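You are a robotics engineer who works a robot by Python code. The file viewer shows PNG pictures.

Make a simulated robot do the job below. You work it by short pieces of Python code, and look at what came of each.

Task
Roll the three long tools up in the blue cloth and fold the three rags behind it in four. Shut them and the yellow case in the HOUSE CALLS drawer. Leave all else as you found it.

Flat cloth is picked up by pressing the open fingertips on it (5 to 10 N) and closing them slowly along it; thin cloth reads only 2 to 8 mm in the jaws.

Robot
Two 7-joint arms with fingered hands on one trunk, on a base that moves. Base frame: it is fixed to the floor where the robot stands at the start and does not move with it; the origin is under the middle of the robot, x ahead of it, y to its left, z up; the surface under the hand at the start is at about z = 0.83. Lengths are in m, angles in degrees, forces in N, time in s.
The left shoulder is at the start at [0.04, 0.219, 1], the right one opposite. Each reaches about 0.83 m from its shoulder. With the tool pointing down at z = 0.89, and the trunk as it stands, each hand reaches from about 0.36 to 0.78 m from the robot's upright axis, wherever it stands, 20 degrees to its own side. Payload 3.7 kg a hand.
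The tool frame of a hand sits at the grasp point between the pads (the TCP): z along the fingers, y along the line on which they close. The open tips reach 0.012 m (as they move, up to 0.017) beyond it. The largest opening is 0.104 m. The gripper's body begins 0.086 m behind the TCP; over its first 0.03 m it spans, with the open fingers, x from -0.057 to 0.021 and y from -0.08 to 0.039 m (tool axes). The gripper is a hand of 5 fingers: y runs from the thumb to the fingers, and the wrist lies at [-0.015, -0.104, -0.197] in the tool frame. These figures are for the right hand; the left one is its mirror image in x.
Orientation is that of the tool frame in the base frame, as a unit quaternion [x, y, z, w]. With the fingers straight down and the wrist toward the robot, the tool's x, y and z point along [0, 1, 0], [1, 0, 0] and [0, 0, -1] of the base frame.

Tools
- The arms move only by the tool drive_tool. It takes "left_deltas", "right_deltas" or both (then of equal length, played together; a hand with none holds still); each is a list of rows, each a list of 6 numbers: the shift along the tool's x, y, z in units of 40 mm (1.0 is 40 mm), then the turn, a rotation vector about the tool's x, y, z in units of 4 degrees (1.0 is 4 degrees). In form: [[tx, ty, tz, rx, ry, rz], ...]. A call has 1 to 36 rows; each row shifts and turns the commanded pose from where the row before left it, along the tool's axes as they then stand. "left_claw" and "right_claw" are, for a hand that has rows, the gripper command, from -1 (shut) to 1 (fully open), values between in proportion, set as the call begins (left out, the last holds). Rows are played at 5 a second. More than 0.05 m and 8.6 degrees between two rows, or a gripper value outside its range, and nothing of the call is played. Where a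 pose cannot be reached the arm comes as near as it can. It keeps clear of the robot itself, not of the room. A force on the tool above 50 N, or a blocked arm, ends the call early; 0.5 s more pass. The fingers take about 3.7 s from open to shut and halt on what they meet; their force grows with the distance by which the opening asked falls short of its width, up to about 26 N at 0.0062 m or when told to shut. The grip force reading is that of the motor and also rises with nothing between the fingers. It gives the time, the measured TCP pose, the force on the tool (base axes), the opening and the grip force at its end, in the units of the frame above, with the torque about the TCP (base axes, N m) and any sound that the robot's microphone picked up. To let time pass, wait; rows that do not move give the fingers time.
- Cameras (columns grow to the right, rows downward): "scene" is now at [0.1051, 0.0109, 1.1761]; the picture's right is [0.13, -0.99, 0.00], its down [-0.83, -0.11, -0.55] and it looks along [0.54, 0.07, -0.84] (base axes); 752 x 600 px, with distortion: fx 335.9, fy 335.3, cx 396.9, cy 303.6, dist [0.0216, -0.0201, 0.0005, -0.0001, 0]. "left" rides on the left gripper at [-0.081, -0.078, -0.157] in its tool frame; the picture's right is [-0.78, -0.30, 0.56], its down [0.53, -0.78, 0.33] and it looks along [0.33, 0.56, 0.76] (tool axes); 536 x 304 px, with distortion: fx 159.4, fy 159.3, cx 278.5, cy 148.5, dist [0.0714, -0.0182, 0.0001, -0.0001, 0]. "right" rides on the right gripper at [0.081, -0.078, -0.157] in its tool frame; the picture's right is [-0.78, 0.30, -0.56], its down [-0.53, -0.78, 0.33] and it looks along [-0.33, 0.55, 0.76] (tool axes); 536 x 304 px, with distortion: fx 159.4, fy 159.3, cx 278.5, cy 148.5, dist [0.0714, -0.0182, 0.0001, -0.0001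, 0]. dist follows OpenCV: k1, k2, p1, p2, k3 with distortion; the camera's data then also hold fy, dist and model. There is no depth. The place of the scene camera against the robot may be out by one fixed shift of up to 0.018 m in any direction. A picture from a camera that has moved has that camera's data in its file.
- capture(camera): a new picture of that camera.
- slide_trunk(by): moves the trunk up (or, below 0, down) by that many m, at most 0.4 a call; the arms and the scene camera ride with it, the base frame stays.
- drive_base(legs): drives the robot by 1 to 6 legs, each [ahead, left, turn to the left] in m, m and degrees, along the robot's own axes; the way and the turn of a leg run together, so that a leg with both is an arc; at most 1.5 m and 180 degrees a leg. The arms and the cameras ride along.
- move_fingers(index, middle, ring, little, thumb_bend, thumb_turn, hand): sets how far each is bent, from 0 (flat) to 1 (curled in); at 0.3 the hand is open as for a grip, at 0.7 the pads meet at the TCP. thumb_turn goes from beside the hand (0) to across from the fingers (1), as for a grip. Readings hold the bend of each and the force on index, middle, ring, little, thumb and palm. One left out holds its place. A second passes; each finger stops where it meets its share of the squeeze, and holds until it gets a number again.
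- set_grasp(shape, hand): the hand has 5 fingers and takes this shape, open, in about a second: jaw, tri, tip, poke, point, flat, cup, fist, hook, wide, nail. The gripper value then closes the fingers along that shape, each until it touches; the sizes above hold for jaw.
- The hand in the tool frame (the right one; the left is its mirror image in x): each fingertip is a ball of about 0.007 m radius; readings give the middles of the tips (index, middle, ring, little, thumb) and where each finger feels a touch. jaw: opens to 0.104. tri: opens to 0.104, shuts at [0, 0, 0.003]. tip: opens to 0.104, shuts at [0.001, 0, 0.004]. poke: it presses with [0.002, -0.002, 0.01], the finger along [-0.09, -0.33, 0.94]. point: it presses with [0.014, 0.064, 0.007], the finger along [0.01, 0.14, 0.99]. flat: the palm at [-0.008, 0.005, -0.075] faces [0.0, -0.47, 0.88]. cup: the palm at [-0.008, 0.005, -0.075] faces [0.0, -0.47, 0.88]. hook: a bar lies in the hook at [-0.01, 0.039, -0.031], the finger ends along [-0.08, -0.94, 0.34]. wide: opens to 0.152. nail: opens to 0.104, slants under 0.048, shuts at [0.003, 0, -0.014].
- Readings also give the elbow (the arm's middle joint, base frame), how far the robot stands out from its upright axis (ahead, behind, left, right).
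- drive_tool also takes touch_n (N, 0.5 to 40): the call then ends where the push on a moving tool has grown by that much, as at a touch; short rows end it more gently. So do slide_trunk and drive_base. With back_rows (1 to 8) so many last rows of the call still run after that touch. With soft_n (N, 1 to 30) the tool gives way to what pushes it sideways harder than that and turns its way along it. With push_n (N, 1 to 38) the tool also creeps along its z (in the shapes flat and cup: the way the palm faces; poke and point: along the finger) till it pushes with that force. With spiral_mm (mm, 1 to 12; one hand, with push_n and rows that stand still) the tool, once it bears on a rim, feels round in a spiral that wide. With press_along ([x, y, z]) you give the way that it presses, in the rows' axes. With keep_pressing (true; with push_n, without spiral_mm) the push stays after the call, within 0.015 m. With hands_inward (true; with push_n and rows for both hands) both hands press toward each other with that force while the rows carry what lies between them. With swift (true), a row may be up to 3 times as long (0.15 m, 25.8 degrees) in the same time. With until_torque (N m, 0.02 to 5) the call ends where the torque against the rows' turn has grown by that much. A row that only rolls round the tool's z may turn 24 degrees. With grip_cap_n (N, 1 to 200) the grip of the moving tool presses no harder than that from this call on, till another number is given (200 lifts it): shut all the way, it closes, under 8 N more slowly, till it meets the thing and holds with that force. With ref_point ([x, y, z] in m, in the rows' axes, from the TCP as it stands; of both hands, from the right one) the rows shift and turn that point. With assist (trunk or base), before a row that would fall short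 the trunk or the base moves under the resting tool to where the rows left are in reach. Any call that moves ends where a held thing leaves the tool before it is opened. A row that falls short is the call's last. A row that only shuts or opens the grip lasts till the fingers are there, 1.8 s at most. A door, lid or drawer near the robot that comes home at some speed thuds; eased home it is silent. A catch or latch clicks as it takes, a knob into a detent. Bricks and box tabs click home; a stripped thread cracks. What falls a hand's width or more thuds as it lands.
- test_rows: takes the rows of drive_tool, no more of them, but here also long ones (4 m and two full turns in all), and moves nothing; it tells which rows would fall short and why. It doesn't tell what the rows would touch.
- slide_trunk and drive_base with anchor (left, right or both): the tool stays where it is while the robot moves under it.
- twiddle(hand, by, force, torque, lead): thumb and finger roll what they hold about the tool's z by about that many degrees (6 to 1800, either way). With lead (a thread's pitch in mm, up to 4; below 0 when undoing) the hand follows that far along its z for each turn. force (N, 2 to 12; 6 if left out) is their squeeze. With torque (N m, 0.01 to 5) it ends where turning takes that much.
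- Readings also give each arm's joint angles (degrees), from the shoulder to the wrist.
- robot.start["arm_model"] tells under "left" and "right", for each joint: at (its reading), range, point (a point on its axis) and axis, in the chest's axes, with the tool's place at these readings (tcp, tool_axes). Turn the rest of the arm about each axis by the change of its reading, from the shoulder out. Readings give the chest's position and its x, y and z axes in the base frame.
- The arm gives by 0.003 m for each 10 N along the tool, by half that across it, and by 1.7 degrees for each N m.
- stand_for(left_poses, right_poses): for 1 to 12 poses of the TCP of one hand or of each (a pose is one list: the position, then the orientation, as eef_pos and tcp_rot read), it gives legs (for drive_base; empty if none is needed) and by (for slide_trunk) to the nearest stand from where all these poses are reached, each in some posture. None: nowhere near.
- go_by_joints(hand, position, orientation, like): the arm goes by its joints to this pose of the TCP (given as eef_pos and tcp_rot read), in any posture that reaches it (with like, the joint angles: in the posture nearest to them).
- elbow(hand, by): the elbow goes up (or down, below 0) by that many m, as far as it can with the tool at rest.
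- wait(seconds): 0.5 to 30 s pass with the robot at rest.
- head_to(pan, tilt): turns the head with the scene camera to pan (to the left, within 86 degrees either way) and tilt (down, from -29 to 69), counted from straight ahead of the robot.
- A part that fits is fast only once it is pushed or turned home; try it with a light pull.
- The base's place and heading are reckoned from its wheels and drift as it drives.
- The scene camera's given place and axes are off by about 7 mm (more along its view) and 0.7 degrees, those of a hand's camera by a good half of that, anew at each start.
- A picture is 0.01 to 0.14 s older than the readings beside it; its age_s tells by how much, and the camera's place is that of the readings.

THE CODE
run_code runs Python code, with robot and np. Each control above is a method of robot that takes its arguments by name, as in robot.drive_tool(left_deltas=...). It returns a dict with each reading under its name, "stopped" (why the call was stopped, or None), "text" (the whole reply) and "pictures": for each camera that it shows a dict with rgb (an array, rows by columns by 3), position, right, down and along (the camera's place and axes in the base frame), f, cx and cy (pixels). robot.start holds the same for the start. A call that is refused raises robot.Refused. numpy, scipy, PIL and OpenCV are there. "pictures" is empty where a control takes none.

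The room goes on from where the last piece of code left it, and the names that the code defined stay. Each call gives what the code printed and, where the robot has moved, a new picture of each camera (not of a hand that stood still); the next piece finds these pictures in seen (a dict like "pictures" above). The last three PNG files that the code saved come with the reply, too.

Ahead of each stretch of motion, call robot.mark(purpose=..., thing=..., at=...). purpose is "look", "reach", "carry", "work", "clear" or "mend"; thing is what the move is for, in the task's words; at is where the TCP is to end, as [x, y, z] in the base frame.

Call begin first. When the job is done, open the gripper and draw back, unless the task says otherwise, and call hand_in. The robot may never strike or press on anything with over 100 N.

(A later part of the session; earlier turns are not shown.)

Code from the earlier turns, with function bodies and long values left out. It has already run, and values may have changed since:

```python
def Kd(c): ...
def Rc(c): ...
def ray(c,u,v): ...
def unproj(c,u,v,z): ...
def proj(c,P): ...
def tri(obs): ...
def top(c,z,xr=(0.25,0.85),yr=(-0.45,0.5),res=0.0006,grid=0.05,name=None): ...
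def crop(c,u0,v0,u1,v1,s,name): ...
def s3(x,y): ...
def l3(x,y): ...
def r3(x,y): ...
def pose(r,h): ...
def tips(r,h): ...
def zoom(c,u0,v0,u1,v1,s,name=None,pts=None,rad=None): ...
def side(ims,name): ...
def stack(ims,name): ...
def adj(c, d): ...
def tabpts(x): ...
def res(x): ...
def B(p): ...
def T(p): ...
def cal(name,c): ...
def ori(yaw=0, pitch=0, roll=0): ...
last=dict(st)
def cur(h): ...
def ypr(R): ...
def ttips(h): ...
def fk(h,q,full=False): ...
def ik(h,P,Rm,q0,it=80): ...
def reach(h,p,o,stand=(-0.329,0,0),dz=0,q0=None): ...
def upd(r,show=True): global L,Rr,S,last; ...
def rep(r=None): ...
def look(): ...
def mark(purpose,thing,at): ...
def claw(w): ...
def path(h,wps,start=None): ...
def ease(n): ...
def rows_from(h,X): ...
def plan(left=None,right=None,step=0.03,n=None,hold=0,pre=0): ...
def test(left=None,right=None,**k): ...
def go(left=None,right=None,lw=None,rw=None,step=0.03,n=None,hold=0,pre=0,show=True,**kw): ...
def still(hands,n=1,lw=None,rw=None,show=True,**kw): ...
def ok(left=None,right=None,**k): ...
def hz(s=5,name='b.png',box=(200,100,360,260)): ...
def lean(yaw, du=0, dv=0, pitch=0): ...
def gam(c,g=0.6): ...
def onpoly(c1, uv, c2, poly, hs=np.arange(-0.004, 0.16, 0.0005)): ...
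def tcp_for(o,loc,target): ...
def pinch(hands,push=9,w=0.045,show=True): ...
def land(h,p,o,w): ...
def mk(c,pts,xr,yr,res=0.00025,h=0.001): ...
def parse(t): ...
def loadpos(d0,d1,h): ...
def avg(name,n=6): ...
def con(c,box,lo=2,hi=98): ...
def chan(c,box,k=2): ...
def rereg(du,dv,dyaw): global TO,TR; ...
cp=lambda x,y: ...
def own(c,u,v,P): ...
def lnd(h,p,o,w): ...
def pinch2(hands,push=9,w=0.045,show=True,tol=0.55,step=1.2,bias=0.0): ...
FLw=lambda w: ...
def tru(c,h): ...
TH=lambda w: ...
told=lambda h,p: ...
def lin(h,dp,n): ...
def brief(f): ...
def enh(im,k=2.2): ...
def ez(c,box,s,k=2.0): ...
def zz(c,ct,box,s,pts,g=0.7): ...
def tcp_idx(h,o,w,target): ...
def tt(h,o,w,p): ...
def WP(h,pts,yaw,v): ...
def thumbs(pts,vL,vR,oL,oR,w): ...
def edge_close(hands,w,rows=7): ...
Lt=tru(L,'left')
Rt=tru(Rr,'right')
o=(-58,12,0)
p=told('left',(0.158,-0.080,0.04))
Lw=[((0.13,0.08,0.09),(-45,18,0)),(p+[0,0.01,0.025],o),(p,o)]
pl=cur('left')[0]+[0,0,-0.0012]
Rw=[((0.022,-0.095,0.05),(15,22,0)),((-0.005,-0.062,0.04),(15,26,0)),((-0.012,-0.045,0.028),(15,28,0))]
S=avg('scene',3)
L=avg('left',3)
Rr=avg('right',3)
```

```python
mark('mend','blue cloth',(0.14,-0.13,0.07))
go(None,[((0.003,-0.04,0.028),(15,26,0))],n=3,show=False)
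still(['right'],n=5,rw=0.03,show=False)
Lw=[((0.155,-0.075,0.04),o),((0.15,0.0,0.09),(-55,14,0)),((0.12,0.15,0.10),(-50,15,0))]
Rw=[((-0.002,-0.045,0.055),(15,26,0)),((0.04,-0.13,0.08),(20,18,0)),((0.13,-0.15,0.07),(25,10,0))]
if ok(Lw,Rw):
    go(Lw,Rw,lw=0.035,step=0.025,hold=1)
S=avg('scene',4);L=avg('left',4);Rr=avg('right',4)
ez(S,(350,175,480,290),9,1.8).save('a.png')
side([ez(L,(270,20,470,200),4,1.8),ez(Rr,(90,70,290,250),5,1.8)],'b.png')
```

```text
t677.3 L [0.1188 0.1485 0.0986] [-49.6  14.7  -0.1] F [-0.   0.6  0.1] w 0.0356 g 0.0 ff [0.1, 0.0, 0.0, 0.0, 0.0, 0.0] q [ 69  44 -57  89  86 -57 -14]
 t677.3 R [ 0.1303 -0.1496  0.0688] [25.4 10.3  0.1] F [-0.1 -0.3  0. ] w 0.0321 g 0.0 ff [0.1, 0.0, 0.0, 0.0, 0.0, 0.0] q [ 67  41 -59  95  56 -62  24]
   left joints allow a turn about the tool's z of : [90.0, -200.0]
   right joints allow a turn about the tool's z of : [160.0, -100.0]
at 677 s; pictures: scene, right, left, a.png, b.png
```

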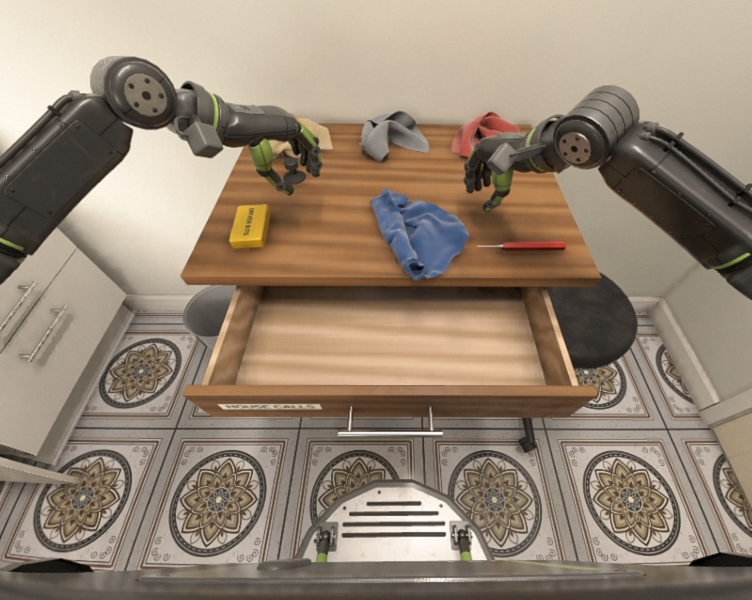

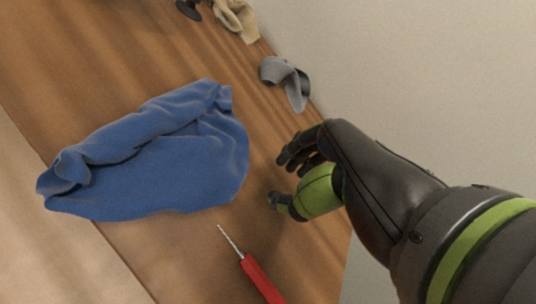

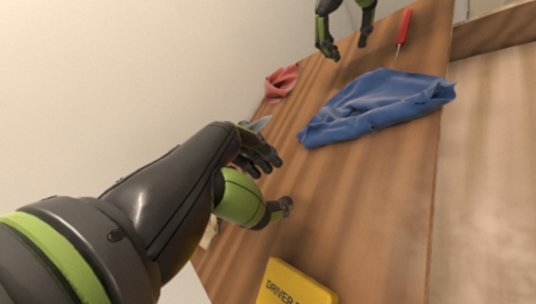

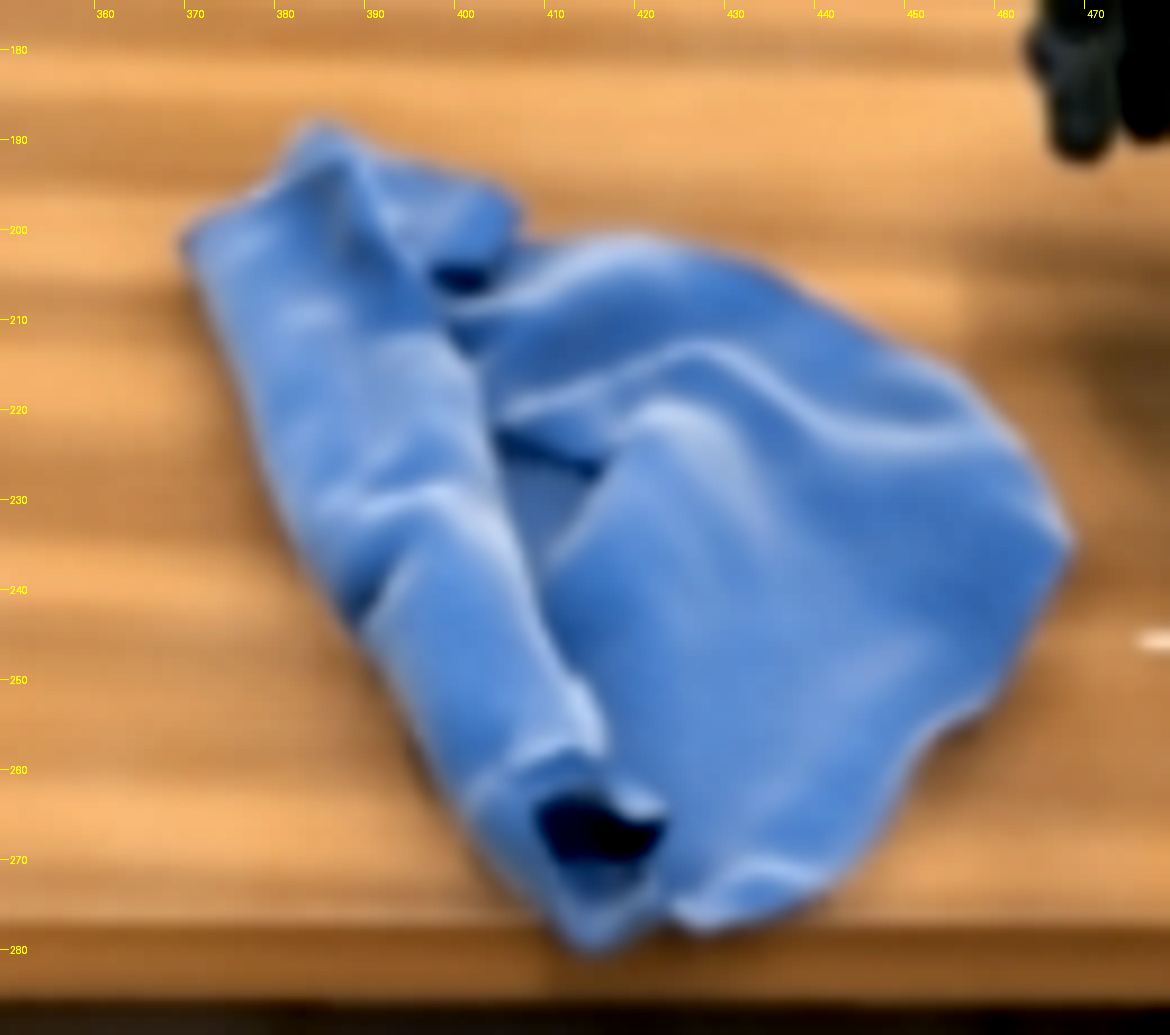

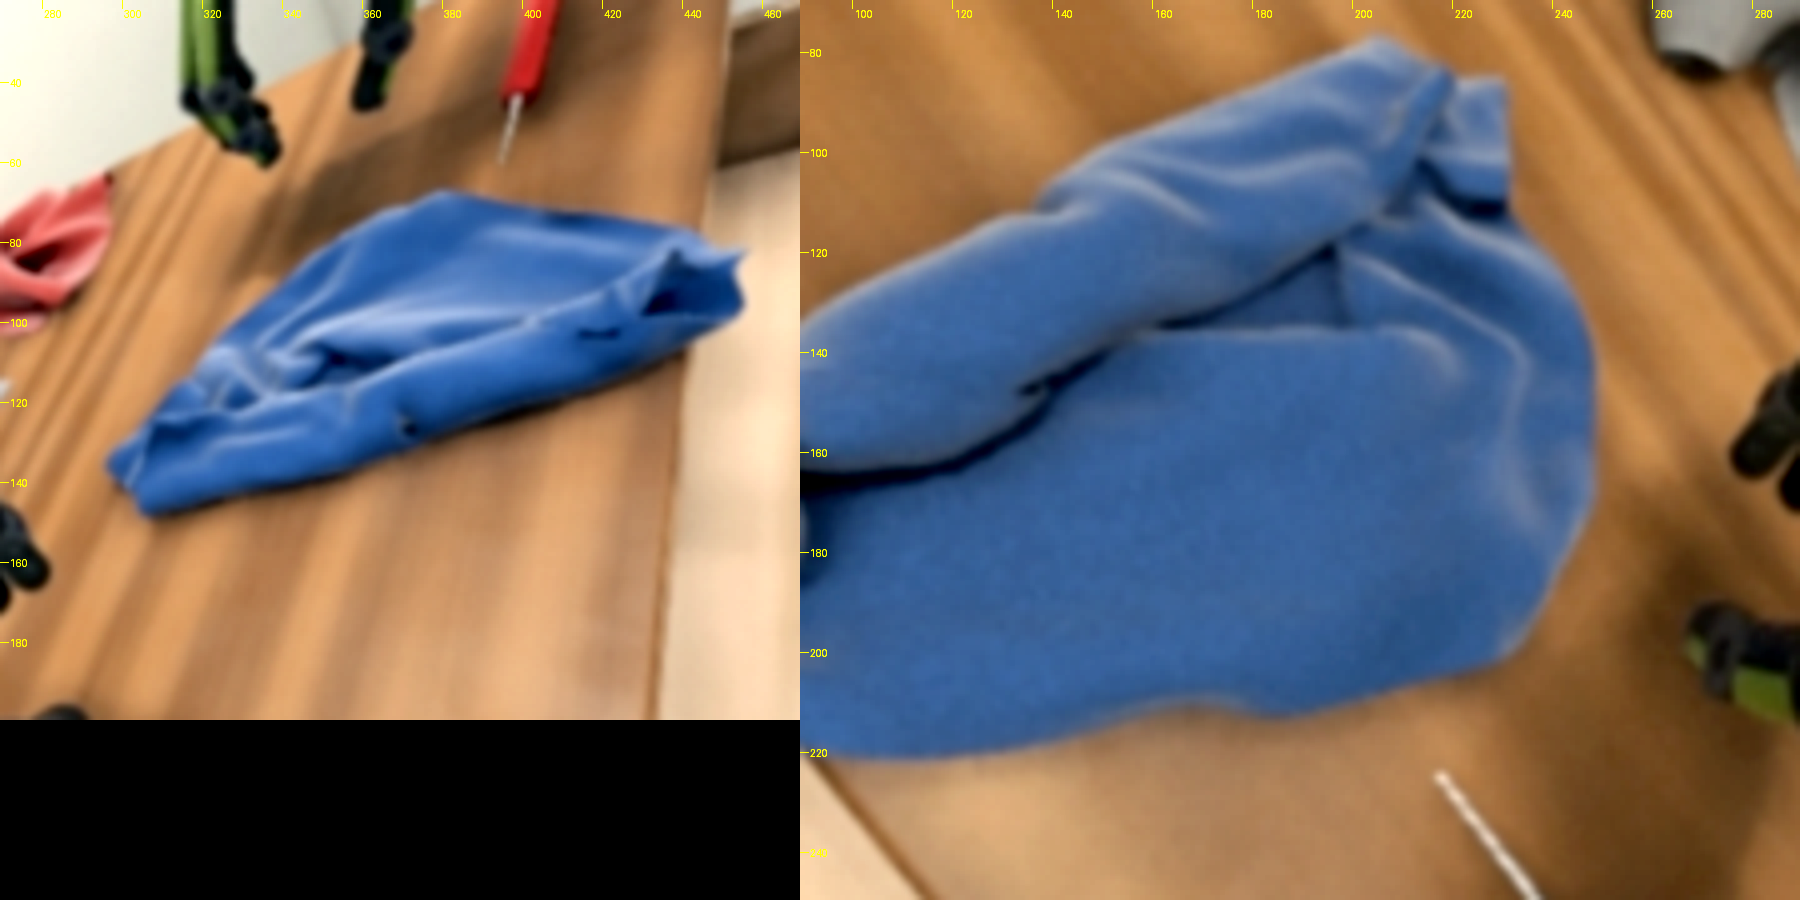

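```python
Lt=tru(L,'left');Rt=tru(Rr,'right')
P={'ridge1':[(S,427,213),(Rt,234,140)],'ridge2':[(S,423,220),(Rt,212,136)],'far':[(S,420,201),(Rt,240,123)],'A_R':[(S,468.5,235),(Rt,232,201),(Lt,381,67)],'edge':[(S,455,216),(Rt,249,166)],
'hole1':[(S,389,242),(Lt,371,126)],'tubeL':[(S,369.5,201),(Lt,306,148),(Rt,206,77)]}
for k,v in P.items(): print(k,tri(v))
side([enh(zoom(gam(L,0.7),290,60,460,160,10),2.2)],'a.png')
print(last['t'])
```

```text
ridge1 (array([ 0.1607, -0.0677,  0.0008]), [0.0, 0.0])
ridge2 (array([ 0.12  , -0.0557,  0.0199]), [0.0014, 0.0014])
far (array([ 0.1755, -0.0531,  0.0188]), [0.0012, 0.0012])
A_R (array([ 0.0863, -0.1363,  0.0129]), [0.0005, 0.0044, 0.0048])
edge (array([ 0.1421, -0.117 ,  0.0113]), [0.0022, 0.0022])
hole1 (array([0.0702, 0.005 , 0.0119]), [0.0005, 0.0005])
tubeL (array([0.1862, 0.0443, 0.0083]), [0.0002, 0.0046, 0.0045])
677.3
at 677 s; pictures: a.png
```

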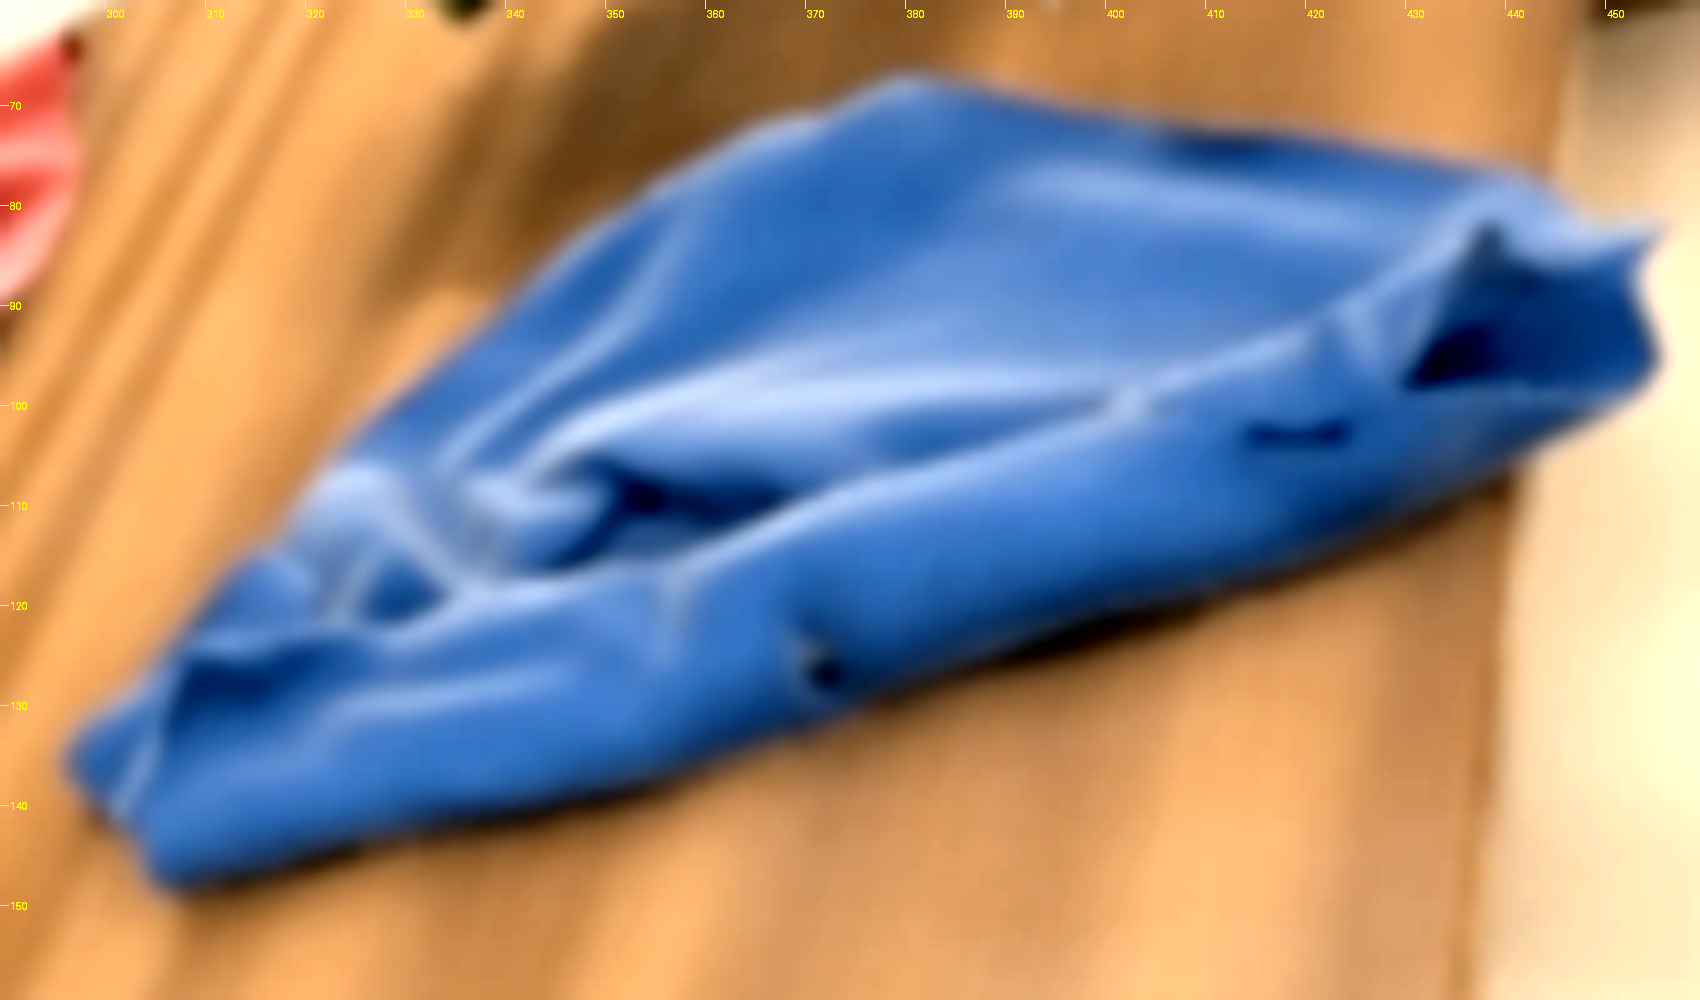

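```python
o=(-5,3,0);w=0.04
p=told('right',(0.172,-0.062,0.0135))
Rw=[(p+[-0.01,-0.03,0.04],(5,6,0)),(p+[0,0,0.022],o),(p,o)]
mark('mend','blue cloth',p)
go(None,Rw,rw=w,step=0.015,hold=1)
R1=avg('right',2)
still(['right'],n=9,rw=0.)
if last['right_finger_force']>15:
    Rw=[(p+[0.003,-0.005,0.03],o),((0.185,-0.10,0.09),(10,15,0)),((0.18,-0.11,0.125),(15,22,0))]
    go(None,Rw,step=0.012,hold=2)
S=avg('scene',4);L=avg('left',4);Rr=avg('right',4)
ez(S,(350,130,500,280),7,1.8).save('a.png')
side([ez(R1,(200,110,340,240),4,1.5),ez(L,(250,0,450,180),3,1.8),ez(Rr,(130,140,330,304),3,1.8)],'b.png')
```

```text
t681.0 L [0.1189 0.1492 0.0982] [-49.6  14.7  -0.1] F [-0.3  0.6 -0.1] w 0.0356 g 0.2 ff [0.1, 0.0, 0.0, 0.0, 0.1, 0.0] q [ 69  44 -57  89  86 -57 -14]
 t681.0 R [ 0.1744 -0.0629  0.0187] [-5.3  3.  -0.1] F [-0.1 -0.2  0.5] w 0.0392 g 0.0 ff [0.0, 0.0, 0.0, 0.1, 0.0, 0.1] q [ 71  15 -66  74  33 -79  57]
   right joints allow a turn about the tool's z of : [70.0, -90.0]
 t684.8 L [0.1188 0.1492 0.0983] [-49.6  14.7  -0.1] F [-0.2  0.6 -0.1] w 0.0356 g 0.0 ff [0.0, 0.1, 0.0, 0.1, 0.0, 0.0] q [ 69  44 -57  89  86 -57 -14]
 t684.8 R [ 0.1743 -0.0629  0.0185] [-5.3  3.  -0.2] F [2.2 2.6 9.9] w 0.0 g 26.2 ff [0.1, 0.0, 0.1, 0.0, 0.0, 0.1] q [ 71  15 -66  74  33 -79  57]
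   left_mean force : [-0.09, 0.63, -0.08]
   right_mean force : [-0.08, -0.27, 0.31]
   right joints allow a turn about the tool's z of : [70.0, -90.0]
 t688.3 L [0.1189 0.1487 0.0982] [-49.6  14.7  -0.1] F [-0.1  0.8 -0.1] w 0.0356 g 0.1 ff [0.0, 0.1, 0.0, 0.0, 0.0, 0.1] q [ 69  44 -57  89  86 -57 -14]
 t688.3 R [ 0.1799 -0.1102  0.125 ] [15.  21.6  0.5] F [ 0.1 -0.3 -0.2] w 0.0 g 26.0 ff [0.1, 0.0, 0.0, 0.1, 0.0, 0.0] q [ 72  34 -61  92  39 -62  41]
   left_mean force : [0.0, 0.78, -0.06]
   right_mean force : [-0.08, -0.26, -0.13]
   right joints allow a turn about the tool's z of : [130.0, -100.0]
at 689 s; pictures: scene, right, a.png, b.png
```

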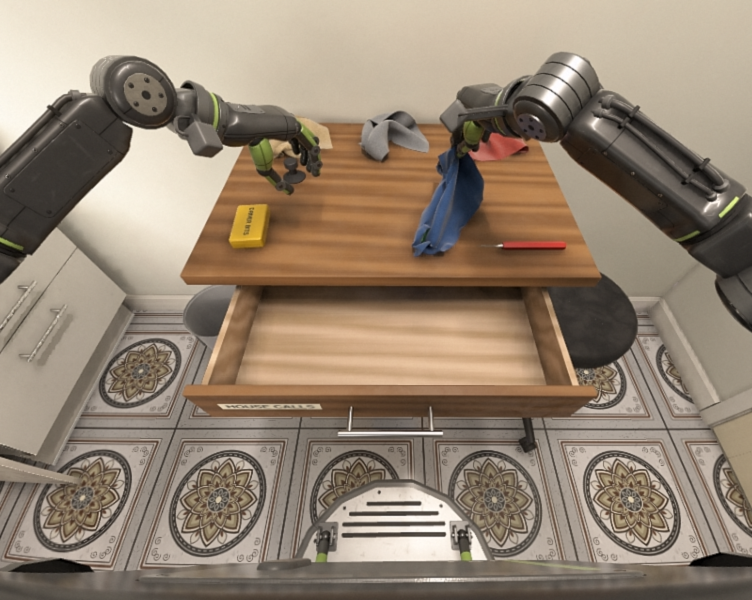

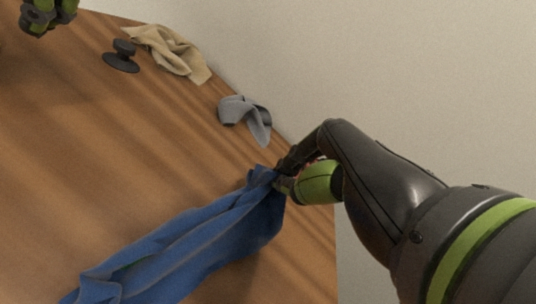

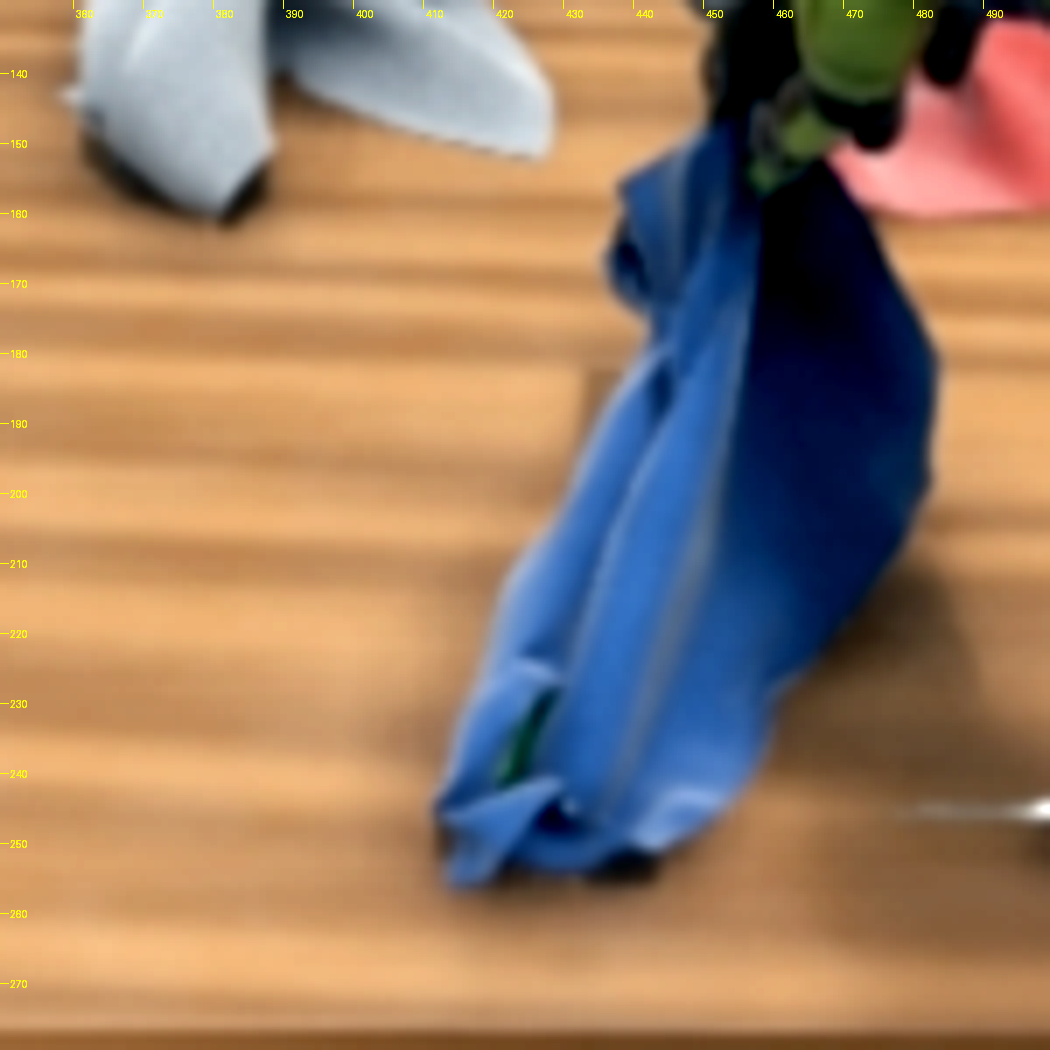

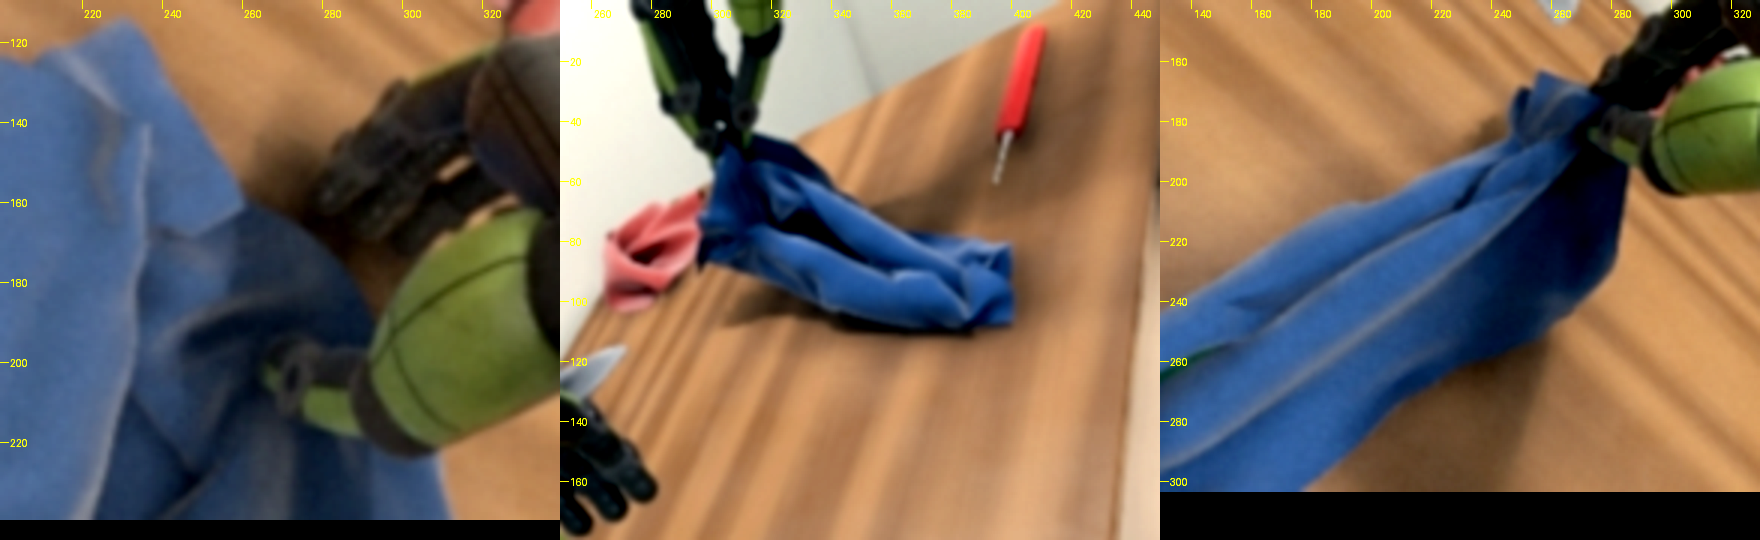

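```python
S=avg('scene',8);L=avg('left',8);Rr=avg('right',8)
Lt=tru(L,'left');Rt=tru(Rr,'right')
enh(zoom(gam(L,0.55),285,35,410,120,13),2.2).save('a.png')
enh(zoom(gam(S,0.55),400,140,490,262,9),2.2).save('b.png')
enh(zoom(gam(Rr,0.55),50,150,295,304,7),2.2).save('c.png')
print(last['t'])
```

```text
688.3
at 689 s; pictures: a.png, b.png, c.png
```

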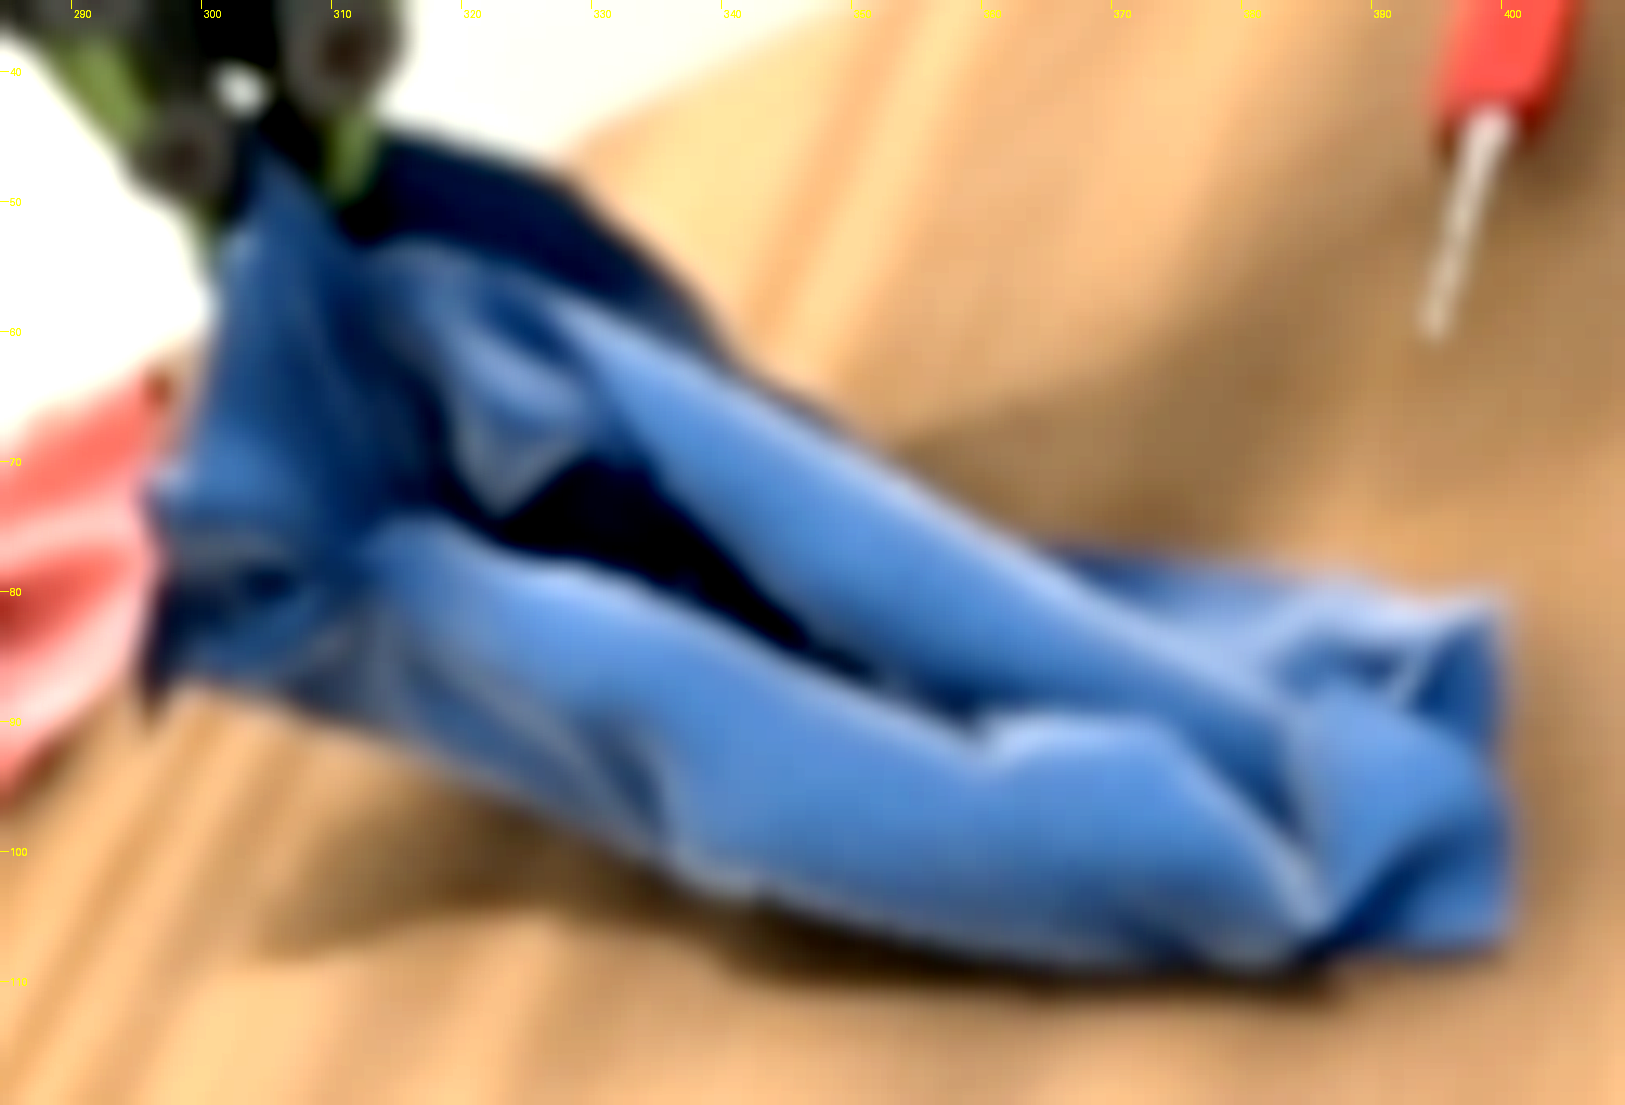

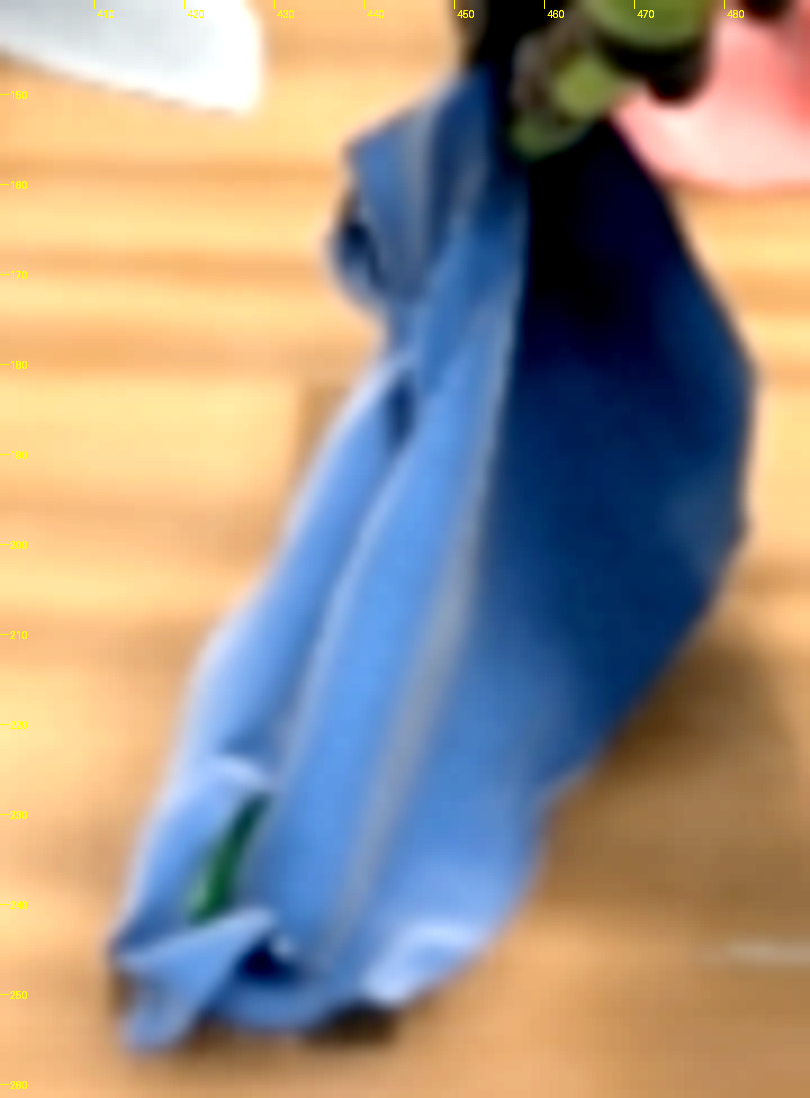

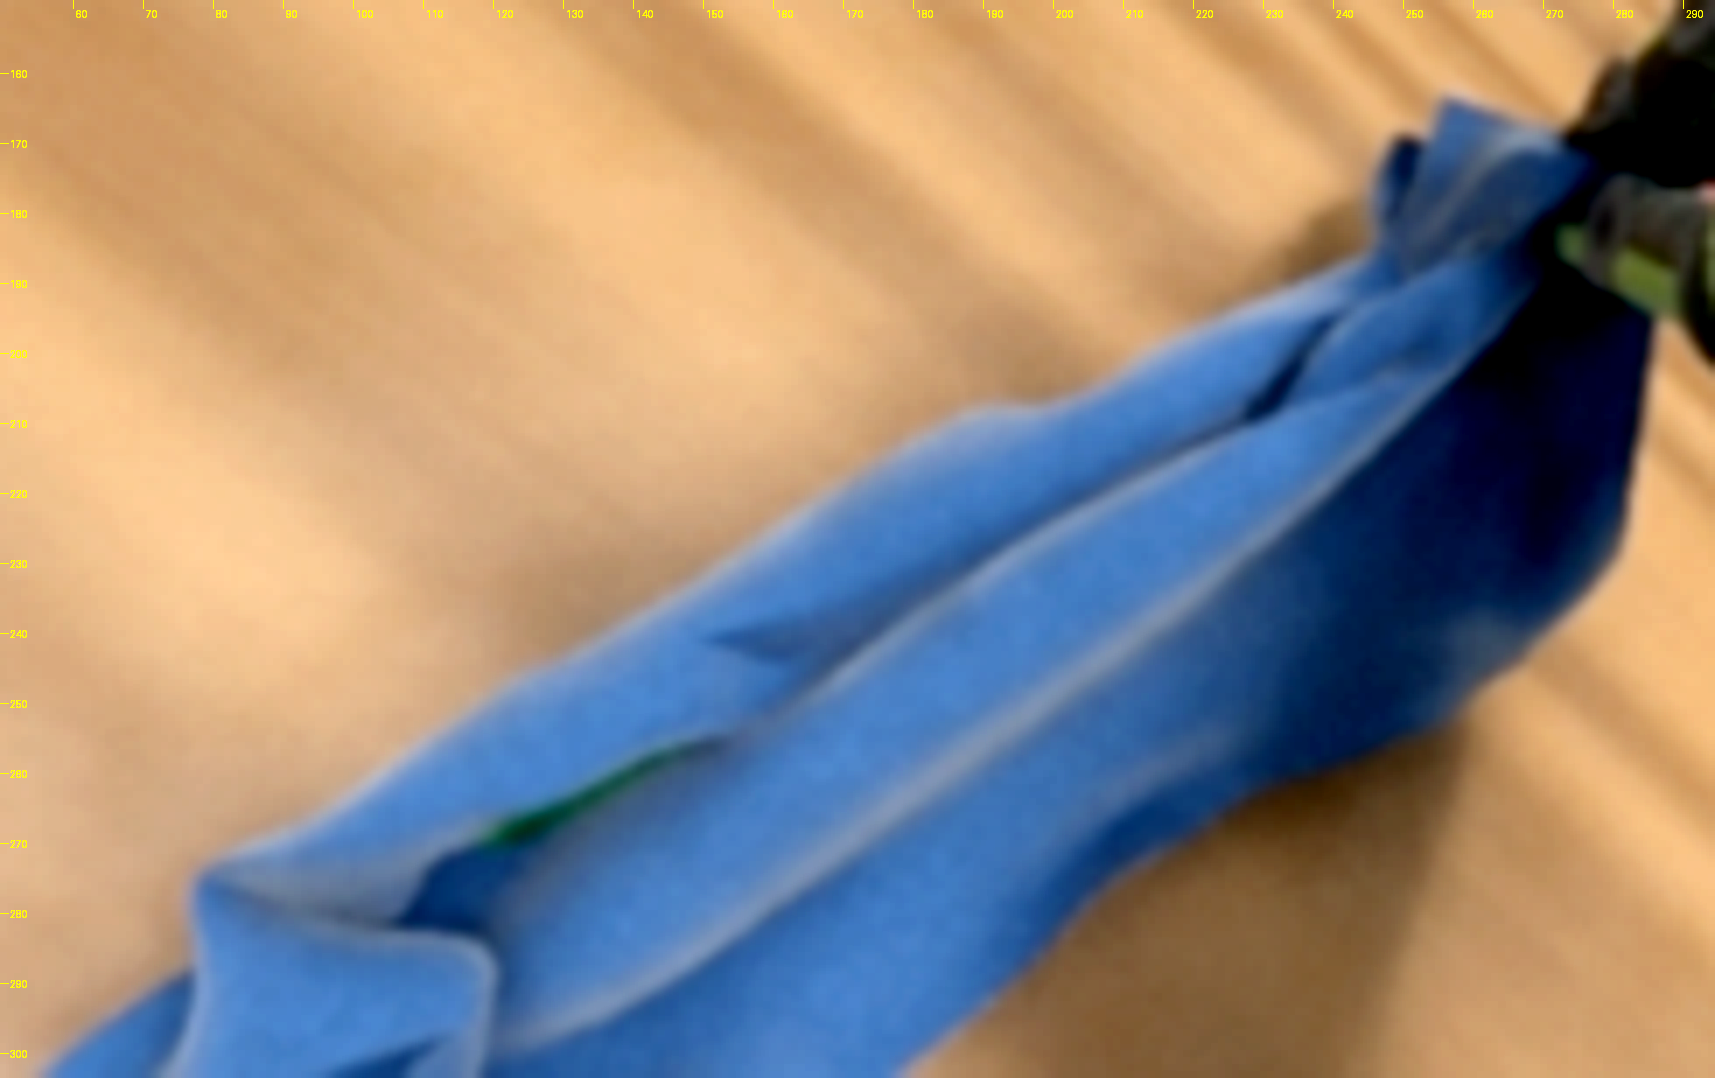

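```python
for k,v in {'g_lo':[(S,422,241),(Rt,119,270)],'g_hi':[(S,428.5,228),(Rt,151,256)],'flare':[(S,424,223.5),(Rt,150,241),(Lt,360,91)],'B_R':[(S,429,241),(Rt,119,285),(Lt,384,88)],'kink':[(S,412,245),(Rt,78,275),(Lt,386,106)],'top':[(S,438,156),(Rt,256,163.5),(Lt,296,72)],'neck':[(S,444,178),(Rt,247,188),(Lt,313,76)]}.items(): print(k,tri(v))
o=(-100,5,0)
Lw=[((0.10,0.05,0.10),(-75,10,0)),((0.075,-0.045,0.075),o)]
print(ok(Lw,None))
```

```text
g_lo (array([ 0.0734, -0.0512,  0.0108]), [0.0016, 0.0016])
g_hi (array([ 0.0874, -0.0627,  0.0281]), [0.0009, 0.0009])
flare (array([ 0.0927, -0.0538,  0.0348]), [0.002, 0.0019, 0.0006])
B_R (array([ 0.0633, -0.0616,  0.0223]), [0.0024, 0.0032, 0.0011])
kink (array([ 0.0582, -0.0323,  0.0142]), [0.0023, 0.0019, 0.0019])
top (array([ 0.2021, -0.0808,  0.0951]), [0.0017, 0.0014, 0.0029])
neck (array([ 0.1838, -0.0944,  0.0652]), [0.0031, 0.0007, 0.0027])
True
at 689 s; pictures: scene
```

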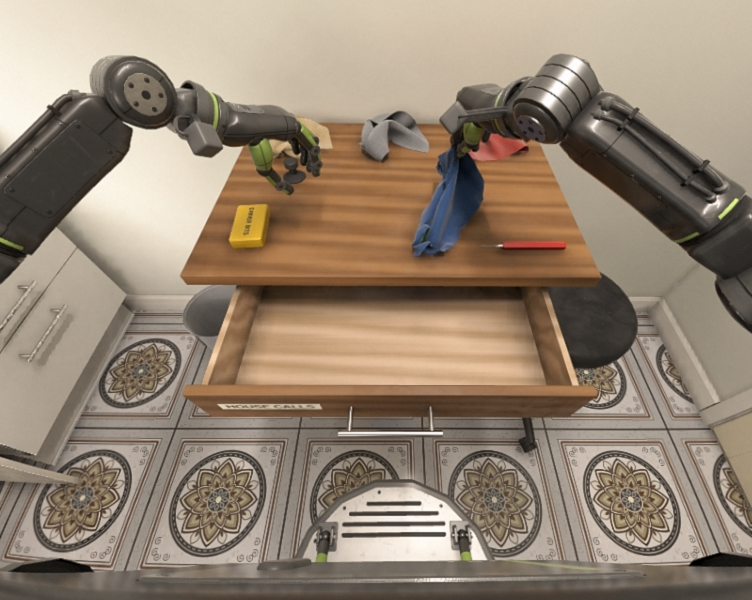

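```python
Rw=[((0.175,-0.16,0.125),(25,24,0)),((0.165,-0.195,0.125),(30,25,0))]
Lw=[((0.10,0.06,0.095),(-45,12,0)),((0.075,-0.02,0.075),(-35,10,0))]
if ok(Lw,Rw):
    mark('mend','green tool',Lw[-1][0])
    go(Lw,Rw,step=0.015,hold=2)
S=avg('scene',6);L=avg('left',6);Rr=avg('right',6)
enh(zoom(gam(S,0.6),400,140,540,270,8),2).save('a.png')
side([enh(zoom(gam(L,0.6),230,60,400,230,5),2),enh(zoom(gam(Rr,0.6),50,140,295,304,4),2)],'b.png')
```

```text
t693.4 L [ 0.0752 -0.0205  0.0755] [-35.   10.5   0.1] F [0.  0.9 0. ] w 0.0356 g 0.0 ff [0.1, 0.0, 0.0, 0.1, 0.0, 0.0] q [ 72  24 -68 100  48 -68  37]
 t693.4 R [ 0.1653 -0.1964  0.1248] [30.3 25.1 -0.1] F [-0.2  0.1  0. ] w 0.0 g 25.5 ff [0.0, 0.0, 0.0, 0.0, 0.1, 0.0] q [ 69  50 -58  92  68 -44   8]
   left_mean force : [0.24, 0.8, 0.11]
   right_mean force : [-0.31, 0.0, -0.04]
   left joints allow a turn about the tool's z of : [120.0, -160.0]
   right joints allow a turn about the tool's z of : [180.0, -100.0]
at 694 s; pictures: scene, right, left, a.png, b.png
```

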